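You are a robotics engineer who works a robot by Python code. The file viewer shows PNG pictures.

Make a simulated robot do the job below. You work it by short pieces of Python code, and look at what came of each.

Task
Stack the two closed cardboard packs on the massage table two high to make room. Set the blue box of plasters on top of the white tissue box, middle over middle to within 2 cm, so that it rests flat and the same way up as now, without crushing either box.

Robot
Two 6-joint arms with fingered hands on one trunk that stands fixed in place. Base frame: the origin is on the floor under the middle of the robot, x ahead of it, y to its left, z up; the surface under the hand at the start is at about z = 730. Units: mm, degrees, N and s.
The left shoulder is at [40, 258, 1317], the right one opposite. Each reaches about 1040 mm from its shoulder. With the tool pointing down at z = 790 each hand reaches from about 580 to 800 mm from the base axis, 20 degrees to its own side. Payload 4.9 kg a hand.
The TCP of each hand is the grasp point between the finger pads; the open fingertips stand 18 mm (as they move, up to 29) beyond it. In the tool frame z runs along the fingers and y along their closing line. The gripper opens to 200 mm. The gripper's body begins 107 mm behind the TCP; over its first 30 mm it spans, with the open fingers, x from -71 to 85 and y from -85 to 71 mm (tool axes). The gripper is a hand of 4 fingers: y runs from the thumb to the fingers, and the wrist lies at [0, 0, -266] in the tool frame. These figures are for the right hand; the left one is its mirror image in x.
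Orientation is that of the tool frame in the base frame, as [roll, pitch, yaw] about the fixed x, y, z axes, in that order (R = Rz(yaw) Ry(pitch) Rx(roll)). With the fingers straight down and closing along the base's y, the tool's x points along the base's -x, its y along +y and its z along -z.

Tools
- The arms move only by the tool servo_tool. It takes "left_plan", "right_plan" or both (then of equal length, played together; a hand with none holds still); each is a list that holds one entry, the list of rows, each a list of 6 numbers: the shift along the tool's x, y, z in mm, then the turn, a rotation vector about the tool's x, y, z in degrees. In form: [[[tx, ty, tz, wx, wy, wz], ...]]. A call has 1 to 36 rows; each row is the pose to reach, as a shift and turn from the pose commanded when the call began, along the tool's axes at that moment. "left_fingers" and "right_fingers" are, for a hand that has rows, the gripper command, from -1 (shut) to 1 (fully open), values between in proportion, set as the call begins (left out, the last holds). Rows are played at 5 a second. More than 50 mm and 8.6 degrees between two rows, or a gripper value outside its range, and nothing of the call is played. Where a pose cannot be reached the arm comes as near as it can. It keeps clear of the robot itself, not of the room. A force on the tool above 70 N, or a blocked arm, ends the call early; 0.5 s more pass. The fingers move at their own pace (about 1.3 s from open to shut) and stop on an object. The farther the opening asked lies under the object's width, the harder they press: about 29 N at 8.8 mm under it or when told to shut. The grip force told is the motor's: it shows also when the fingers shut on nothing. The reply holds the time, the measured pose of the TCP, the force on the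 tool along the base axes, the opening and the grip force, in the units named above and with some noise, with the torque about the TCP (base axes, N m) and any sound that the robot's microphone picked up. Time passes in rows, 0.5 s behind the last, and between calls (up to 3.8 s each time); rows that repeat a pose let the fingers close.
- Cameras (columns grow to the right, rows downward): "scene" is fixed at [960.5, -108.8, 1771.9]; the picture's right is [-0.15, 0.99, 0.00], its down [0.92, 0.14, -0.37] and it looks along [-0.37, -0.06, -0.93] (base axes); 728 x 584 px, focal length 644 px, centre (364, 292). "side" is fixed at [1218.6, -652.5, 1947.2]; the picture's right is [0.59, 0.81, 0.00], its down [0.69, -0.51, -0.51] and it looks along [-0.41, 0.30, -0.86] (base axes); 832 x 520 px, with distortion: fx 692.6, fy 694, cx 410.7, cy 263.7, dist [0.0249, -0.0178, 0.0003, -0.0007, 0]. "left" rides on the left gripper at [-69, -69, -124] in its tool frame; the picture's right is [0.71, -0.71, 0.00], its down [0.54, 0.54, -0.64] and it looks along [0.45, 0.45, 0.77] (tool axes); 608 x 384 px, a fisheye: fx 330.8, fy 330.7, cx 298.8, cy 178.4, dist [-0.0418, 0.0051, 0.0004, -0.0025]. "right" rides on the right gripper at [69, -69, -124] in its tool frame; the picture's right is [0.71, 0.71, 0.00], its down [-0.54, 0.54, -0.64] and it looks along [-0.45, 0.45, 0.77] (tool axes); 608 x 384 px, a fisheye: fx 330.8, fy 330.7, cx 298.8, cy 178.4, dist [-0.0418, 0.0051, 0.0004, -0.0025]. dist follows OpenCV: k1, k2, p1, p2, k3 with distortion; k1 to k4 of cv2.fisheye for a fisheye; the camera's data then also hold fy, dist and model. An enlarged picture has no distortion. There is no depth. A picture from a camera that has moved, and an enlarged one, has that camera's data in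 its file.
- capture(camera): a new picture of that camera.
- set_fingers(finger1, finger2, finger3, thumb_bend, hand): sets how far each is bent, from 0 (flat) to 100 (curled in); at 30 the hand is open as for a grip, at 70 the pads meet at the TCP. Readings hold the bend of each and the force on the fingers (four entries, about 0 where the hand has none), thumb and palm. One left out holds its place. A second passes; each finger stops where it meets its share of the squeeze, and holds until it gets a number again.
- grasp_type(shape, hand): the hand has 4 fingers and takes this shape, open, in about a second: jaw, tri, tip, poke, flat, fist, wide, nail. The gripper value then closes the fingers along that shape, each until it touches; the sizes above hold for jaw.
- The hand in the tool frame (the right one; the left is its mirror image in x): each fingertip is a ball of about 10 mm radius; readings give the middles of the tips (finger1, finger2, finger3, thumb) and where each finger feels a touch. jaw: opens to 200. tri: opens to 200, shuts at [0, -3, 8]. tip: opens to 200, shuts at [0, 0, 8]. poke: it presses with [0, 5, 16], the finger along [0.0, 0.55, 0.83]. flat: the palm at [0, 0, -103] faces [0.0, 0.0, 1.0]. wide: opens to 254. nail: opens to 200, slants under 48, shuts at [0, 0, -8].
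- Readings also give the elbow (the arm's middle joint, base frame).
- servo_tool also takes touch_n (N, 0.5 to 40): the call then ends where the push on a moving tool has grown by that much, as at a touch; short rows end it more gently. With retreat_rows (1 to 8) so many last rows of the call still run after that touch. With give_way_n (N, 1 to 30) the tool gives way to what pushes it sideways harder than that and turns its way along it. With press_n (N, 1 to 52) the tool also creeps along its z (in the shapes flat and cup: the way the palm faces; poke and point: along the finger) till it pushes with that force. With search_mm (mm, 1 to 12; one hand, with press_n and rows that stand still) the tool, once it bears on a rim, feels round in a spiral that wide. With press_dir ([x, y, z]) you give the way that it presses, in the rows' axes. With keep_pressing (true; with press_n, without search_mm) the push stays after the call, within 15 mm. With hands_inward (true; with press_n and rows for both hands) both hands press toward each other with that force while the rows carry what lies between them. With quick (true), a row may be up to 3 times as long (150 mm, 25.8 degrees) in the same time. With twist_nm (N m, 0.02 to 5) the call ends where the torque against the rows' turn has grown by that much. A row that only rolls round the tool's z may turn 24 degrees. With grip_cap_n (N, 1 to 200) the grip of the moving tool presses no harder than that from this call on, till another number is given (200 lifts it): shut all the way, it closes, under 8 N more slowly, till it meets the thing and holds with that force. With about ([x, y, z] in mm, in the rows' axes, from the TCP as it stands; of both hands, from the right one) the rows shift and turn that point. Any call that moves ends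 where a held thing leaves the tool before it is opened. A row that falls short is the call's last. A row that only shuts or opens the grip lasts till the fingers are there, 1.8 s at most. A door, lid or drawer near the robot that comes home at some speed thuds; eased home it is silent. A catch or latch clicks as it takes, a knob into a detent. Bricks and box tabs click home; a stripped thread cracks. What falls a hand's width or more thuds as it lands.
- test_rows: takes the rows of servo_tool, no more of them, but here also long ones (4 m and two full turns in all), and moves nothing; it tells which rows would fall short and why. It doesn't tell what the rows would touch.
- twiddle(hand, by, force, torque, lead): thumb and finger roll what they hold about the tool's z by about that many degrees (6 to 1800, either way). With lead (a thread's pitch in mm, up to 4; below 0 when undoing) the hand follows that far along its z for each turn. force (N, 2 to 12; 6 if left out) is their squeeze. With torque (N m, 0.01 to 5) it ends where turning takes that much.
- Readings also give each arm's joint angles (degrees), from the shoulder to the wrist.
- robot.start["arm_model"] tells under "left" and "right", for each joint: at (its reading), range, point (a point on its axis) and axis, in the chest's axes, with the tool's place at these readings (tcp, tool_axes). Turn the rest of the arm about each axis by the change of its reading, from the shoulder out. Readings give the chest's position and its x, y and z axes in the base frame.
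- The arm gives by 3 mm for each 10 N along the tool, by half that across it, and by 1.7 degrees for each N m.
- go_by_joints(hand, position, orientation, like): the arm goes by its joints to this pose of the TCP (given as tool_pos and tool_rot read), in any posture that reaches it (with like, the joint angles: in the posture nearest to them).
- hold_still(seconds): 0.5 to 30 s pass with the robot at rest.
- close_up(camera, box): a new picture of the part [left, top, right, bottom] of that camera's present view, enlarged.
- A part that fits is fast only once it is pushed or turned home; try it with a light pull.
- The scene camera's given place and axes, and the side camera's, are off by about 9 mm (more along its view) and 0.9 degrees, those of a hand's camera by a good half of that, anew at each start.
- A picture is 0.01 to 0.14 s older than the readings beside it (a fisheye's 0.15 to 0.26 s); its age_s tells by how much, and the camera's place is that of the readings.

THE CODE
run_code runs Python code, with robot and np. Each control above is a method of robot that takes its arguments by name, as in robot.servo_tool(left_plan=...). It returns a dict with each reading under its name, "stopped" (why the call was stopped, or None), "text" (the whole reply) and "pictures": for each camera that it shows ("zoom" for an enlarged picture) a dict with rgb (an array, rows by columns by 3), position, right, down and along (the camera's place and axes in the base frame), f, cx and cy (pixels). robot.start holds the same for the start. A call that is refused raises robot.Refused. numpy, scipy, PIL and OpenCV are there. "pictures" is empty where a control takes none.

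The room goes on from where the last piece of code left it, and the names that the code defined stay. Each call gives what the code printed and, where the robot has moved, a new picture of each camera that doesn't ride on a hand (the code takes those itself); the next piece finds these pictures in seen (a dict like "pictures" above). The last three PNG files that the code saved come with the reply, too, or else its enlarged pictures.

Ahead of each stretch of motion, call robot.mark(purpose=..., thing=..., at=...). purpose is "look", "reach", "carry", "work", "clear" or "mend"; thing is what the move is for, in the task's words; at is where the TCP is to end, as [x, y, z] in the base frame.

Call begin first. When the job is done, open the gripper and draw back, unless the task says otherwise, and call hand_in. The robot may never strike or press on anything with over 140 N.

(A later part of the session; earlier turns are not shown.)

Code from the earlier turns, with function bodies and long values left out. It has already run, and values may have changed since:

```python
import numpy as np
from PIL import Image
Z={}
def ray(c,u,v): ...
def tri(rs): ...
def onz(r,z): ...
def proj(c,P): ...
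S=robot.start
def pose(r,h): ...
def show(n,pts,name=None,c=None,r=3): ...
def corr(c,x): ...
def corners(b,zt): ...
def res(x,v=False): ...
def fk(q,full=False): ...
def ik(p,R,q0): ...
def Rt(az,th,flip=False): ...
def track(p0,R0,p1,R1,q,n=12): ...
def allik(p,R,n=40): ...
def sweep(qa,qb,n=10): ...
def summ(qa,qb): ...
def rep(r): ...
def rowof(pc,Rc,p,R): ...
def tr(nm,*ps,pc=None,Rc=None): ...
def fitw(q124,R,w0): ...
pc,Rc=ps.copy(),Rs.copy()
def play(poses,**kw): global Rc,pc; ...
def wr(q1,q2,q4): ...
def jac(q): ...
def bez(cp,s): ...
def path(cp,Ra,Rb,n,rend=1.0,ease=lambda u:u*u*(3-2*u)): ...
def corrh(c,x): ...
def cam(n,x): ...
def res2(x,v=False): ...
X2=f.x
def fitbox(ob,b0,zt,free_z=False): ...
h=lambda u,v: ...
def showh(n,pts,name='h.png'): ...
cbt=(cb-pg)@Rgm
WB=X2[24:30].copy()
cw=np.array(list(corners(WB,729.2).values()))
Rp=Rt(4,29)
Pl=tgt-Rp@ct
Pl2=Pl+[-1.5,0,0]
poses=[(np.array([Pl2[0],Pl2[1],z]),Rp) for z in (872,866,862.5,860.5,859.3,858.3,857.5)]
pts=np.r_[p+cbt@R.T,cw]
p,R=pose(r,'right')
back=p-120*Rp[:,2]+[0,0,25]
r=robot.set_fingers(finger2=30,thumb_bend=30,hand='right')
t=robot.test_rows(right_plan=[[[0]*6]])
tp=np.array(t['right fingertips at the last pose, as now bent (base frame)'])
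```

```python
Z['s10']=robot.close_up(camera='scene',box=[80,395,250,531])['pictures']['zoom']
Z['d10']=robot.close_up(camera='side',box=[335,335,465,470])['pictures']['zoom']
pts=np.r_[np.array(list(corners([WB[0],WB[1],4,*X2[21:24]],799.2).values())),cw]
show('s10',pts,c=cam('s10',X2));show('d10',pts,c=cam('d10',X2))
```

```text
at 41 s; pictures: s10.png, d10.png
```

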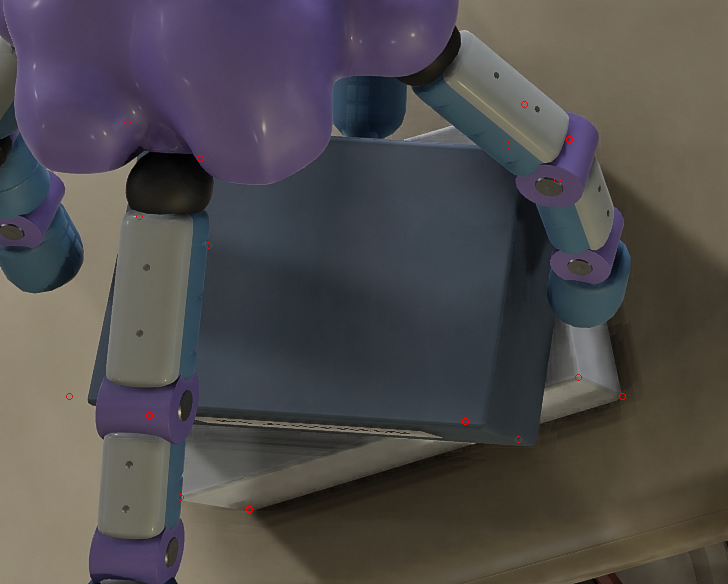

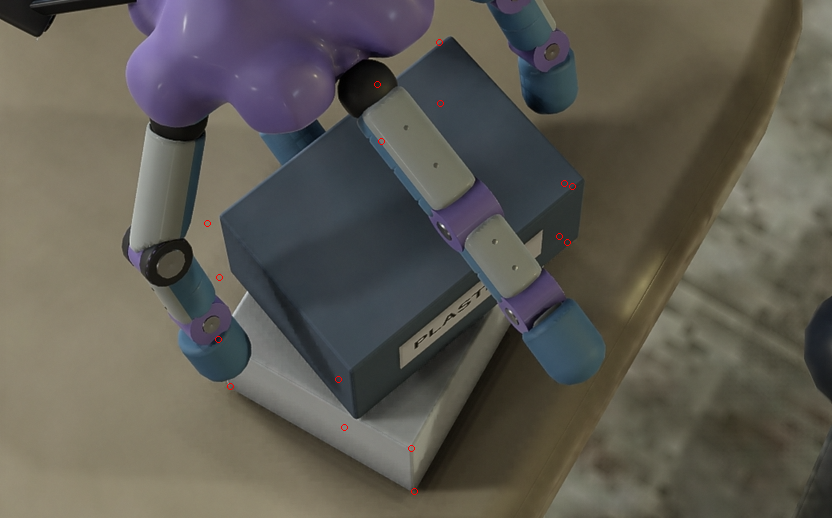

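```python
pc=np.array([875.8,-435.8,859.4]);Rc=Rp.copy()
back=pc-140*Rp[:,2]+[0,0,10]
poses=path([pc,pc-70*Rp[:,2],back],Rp,Rp,7)
t=robot.test_rows(right_plan=[[rowof(pc,Rc,p,R) for p,R in poses]]);assert t['text'].startswith('every row'),t['text']
robot.mark(purpose='clear',thing='blue box of plasters',at=back.round(0).tolist())
r=play(poses,right_fingers=1);rep(r);print(r['right_shape'])
Z['s11']=robot.close_up(camera='scene',box=[80,395,250,531])['pictures']['zoom']
Z['d11']=robot.close_up(camera='side',box=[335,335,465,470])['pictures']['zoom']
Z['h11']=robot.capture(camera='right')['pictures']['right']
show('s11',cw,c=cam('s11',X2));show('d11',cw,c=cam('d11',X2));showh('h11',cw)
```

```text
stopped None
t 42.8
right_tool_pos [807.4, -442.1, 992.3]
right_tool_rot [179.9, 29.1, -176.2]
right_wrist_force [-0.6, 0.8, -0.3]
right_moment [0.0, -0.02, 0.01]
right_grip_width 199.7
right_grip_force 0.0
right_bend [0.0, 30.0, 0.0, 30.0]
right_finger forces [0.0, 0.0, 0.1, 0.0, 0.0, 0.0]
right_fingertips [[146.0, 0.2, -12.3], [0.9, 110.0, 8.2], [-145.4, 0.3, -13.1], [0.2, -110.2, 8.2]]
right_joint angles [44.3, 20.7, 0.0, 68.8, 54.3, -103.3, -68.6]
tip
at 43 s; pictures: scene, side, s11.png, d11.png, h.png
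```

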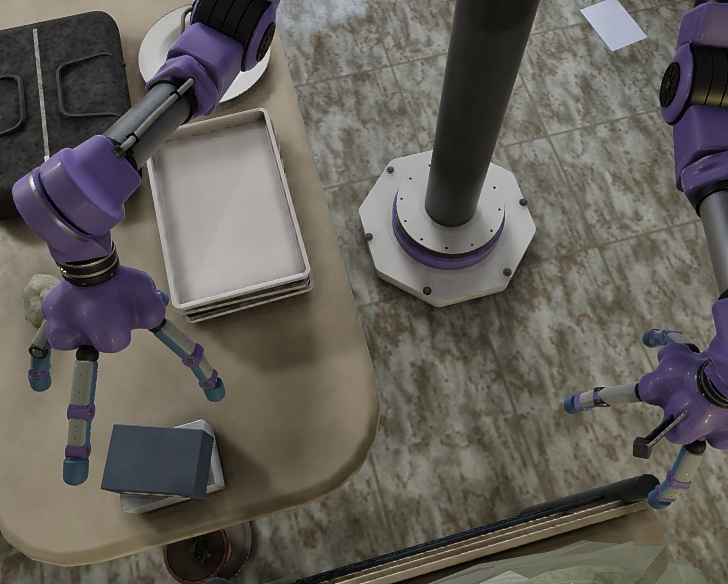

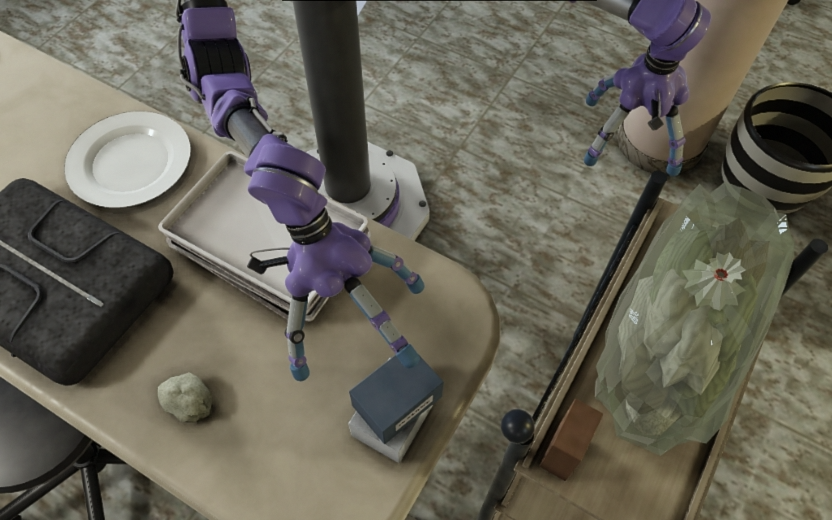

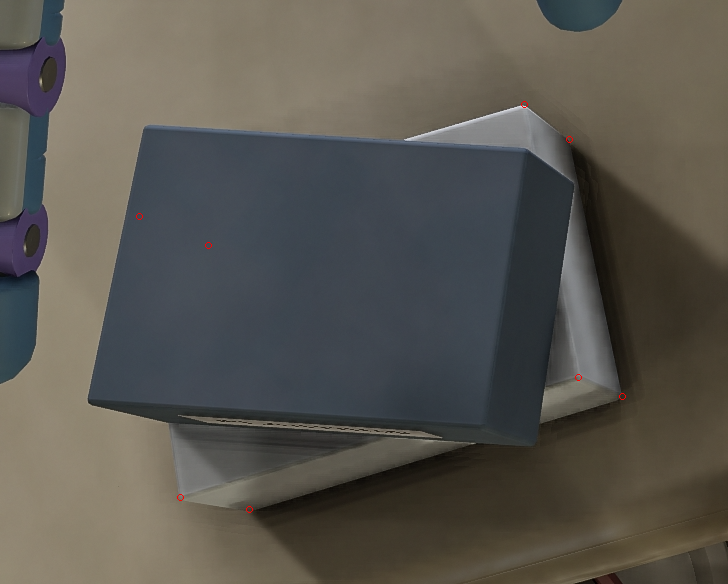

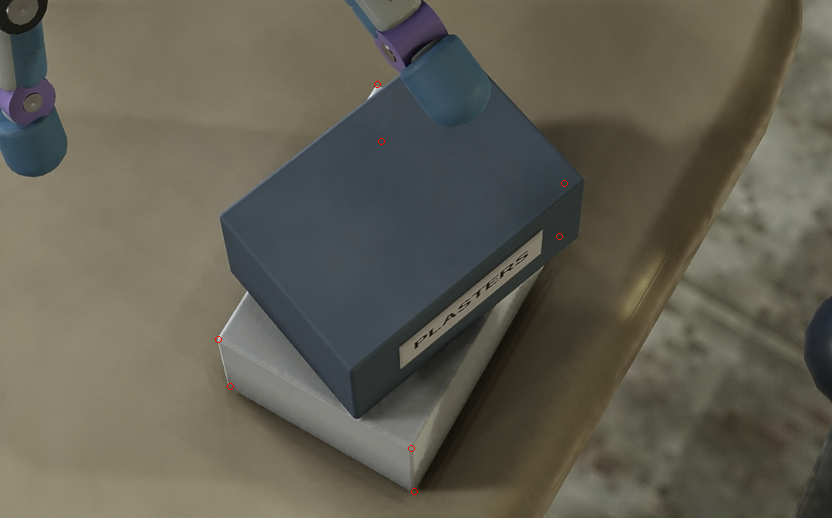

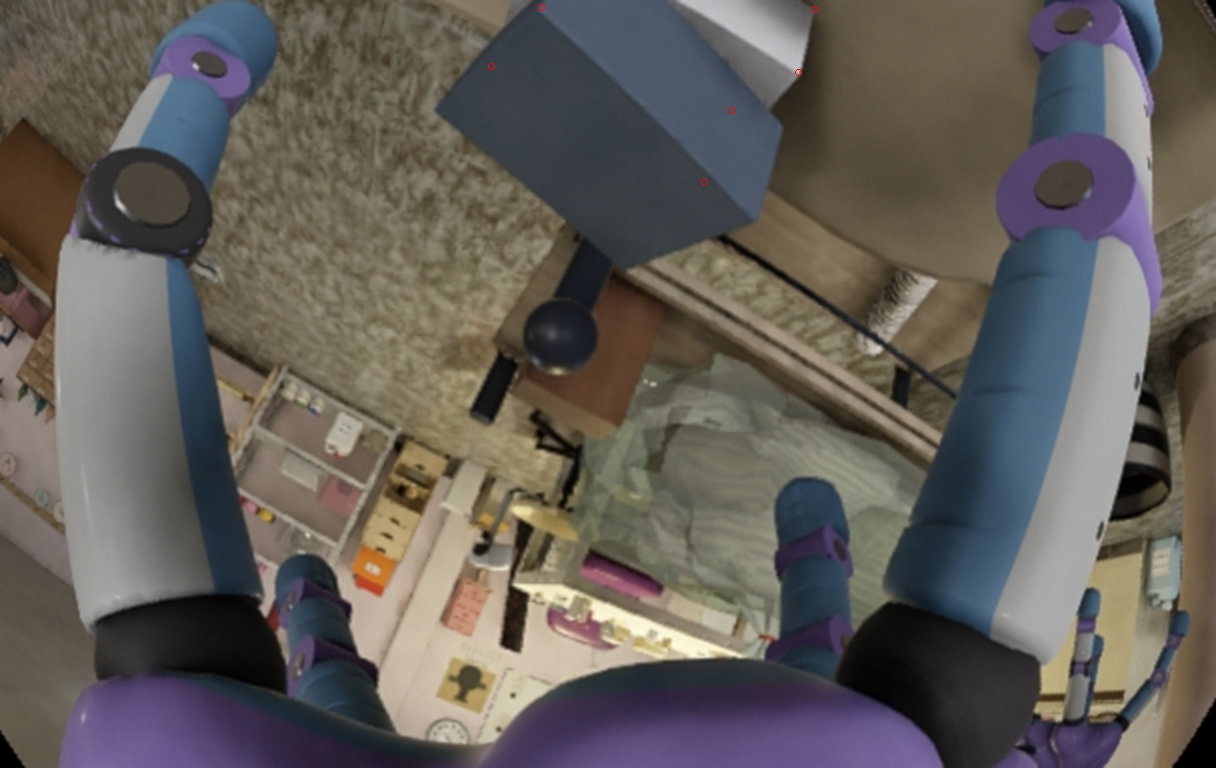

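```python
ob=[('s11','A',(145,125)),('s11','B',(528,149)),('s11','C',(484,425)),('s11','D',(88,403)),('s11','Cl',(536,446)),('s11','Bl',(575,184)),
('d11','A',(220,217)),('d11','C',(584,179)),('d11','D',(351,371)),('d11','Dl',(357,419)),('d11','Al',(231,271)),('d11','Cl',(578,238)),
('h11','D',h(438,111)),('h11','C',h(623,270)),('h11','B',h(755,221)),('h11','Bl',h(783,127))]
fb,e=fitbox(ob,np.r_[884,-430,4,X2[21:24]],799,True);print(fb,np.abs(e).max(),'offset',fb[:2]-WB[:2],np.linalg.norm(fb[:2]-WB[:2]))
for k,a,b in [('A',(145,125),(220,217)),('C',(484,425),(584,179)),('D',(88,403),(351,371))]: print(k,tri([ray(cam('s11',X2),*a),ray(cam('d11',X2),*b)]))
a=S['pictures']['side']['rgb'].astype(int);b=robot.capture(camera='side')['pictures']['side']['rgb'].astype(int)
Image.fromarray(np.clip(np.abs(a-b)*3,0,255).astype(np.uint8)).save('diff.png')
```

```text
[ 884.9 -429.1    3.9  799.9] 1.6092630696512344 offset [0.7 6.4] 6.415617507344701
A (array([ 845. , -496.9,  867.5]), [0.3, 0.3])
C (array([ 923.8, -361.9,  867.8]), [0.0, 0.0])
D (array([ 933.5, -490.4,  868.4]), [0.5, 0.5])
at 43 s; pictures: diff.png
```

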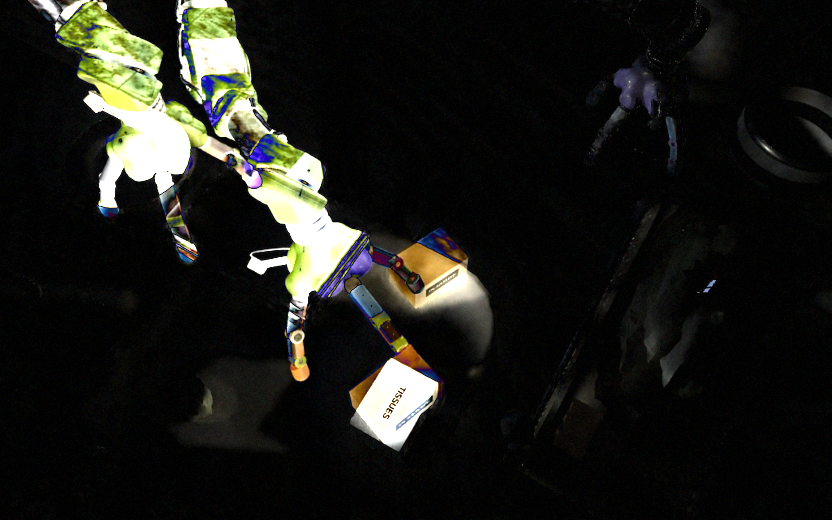

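Request:
hand_in()

```text
Handed in.
```

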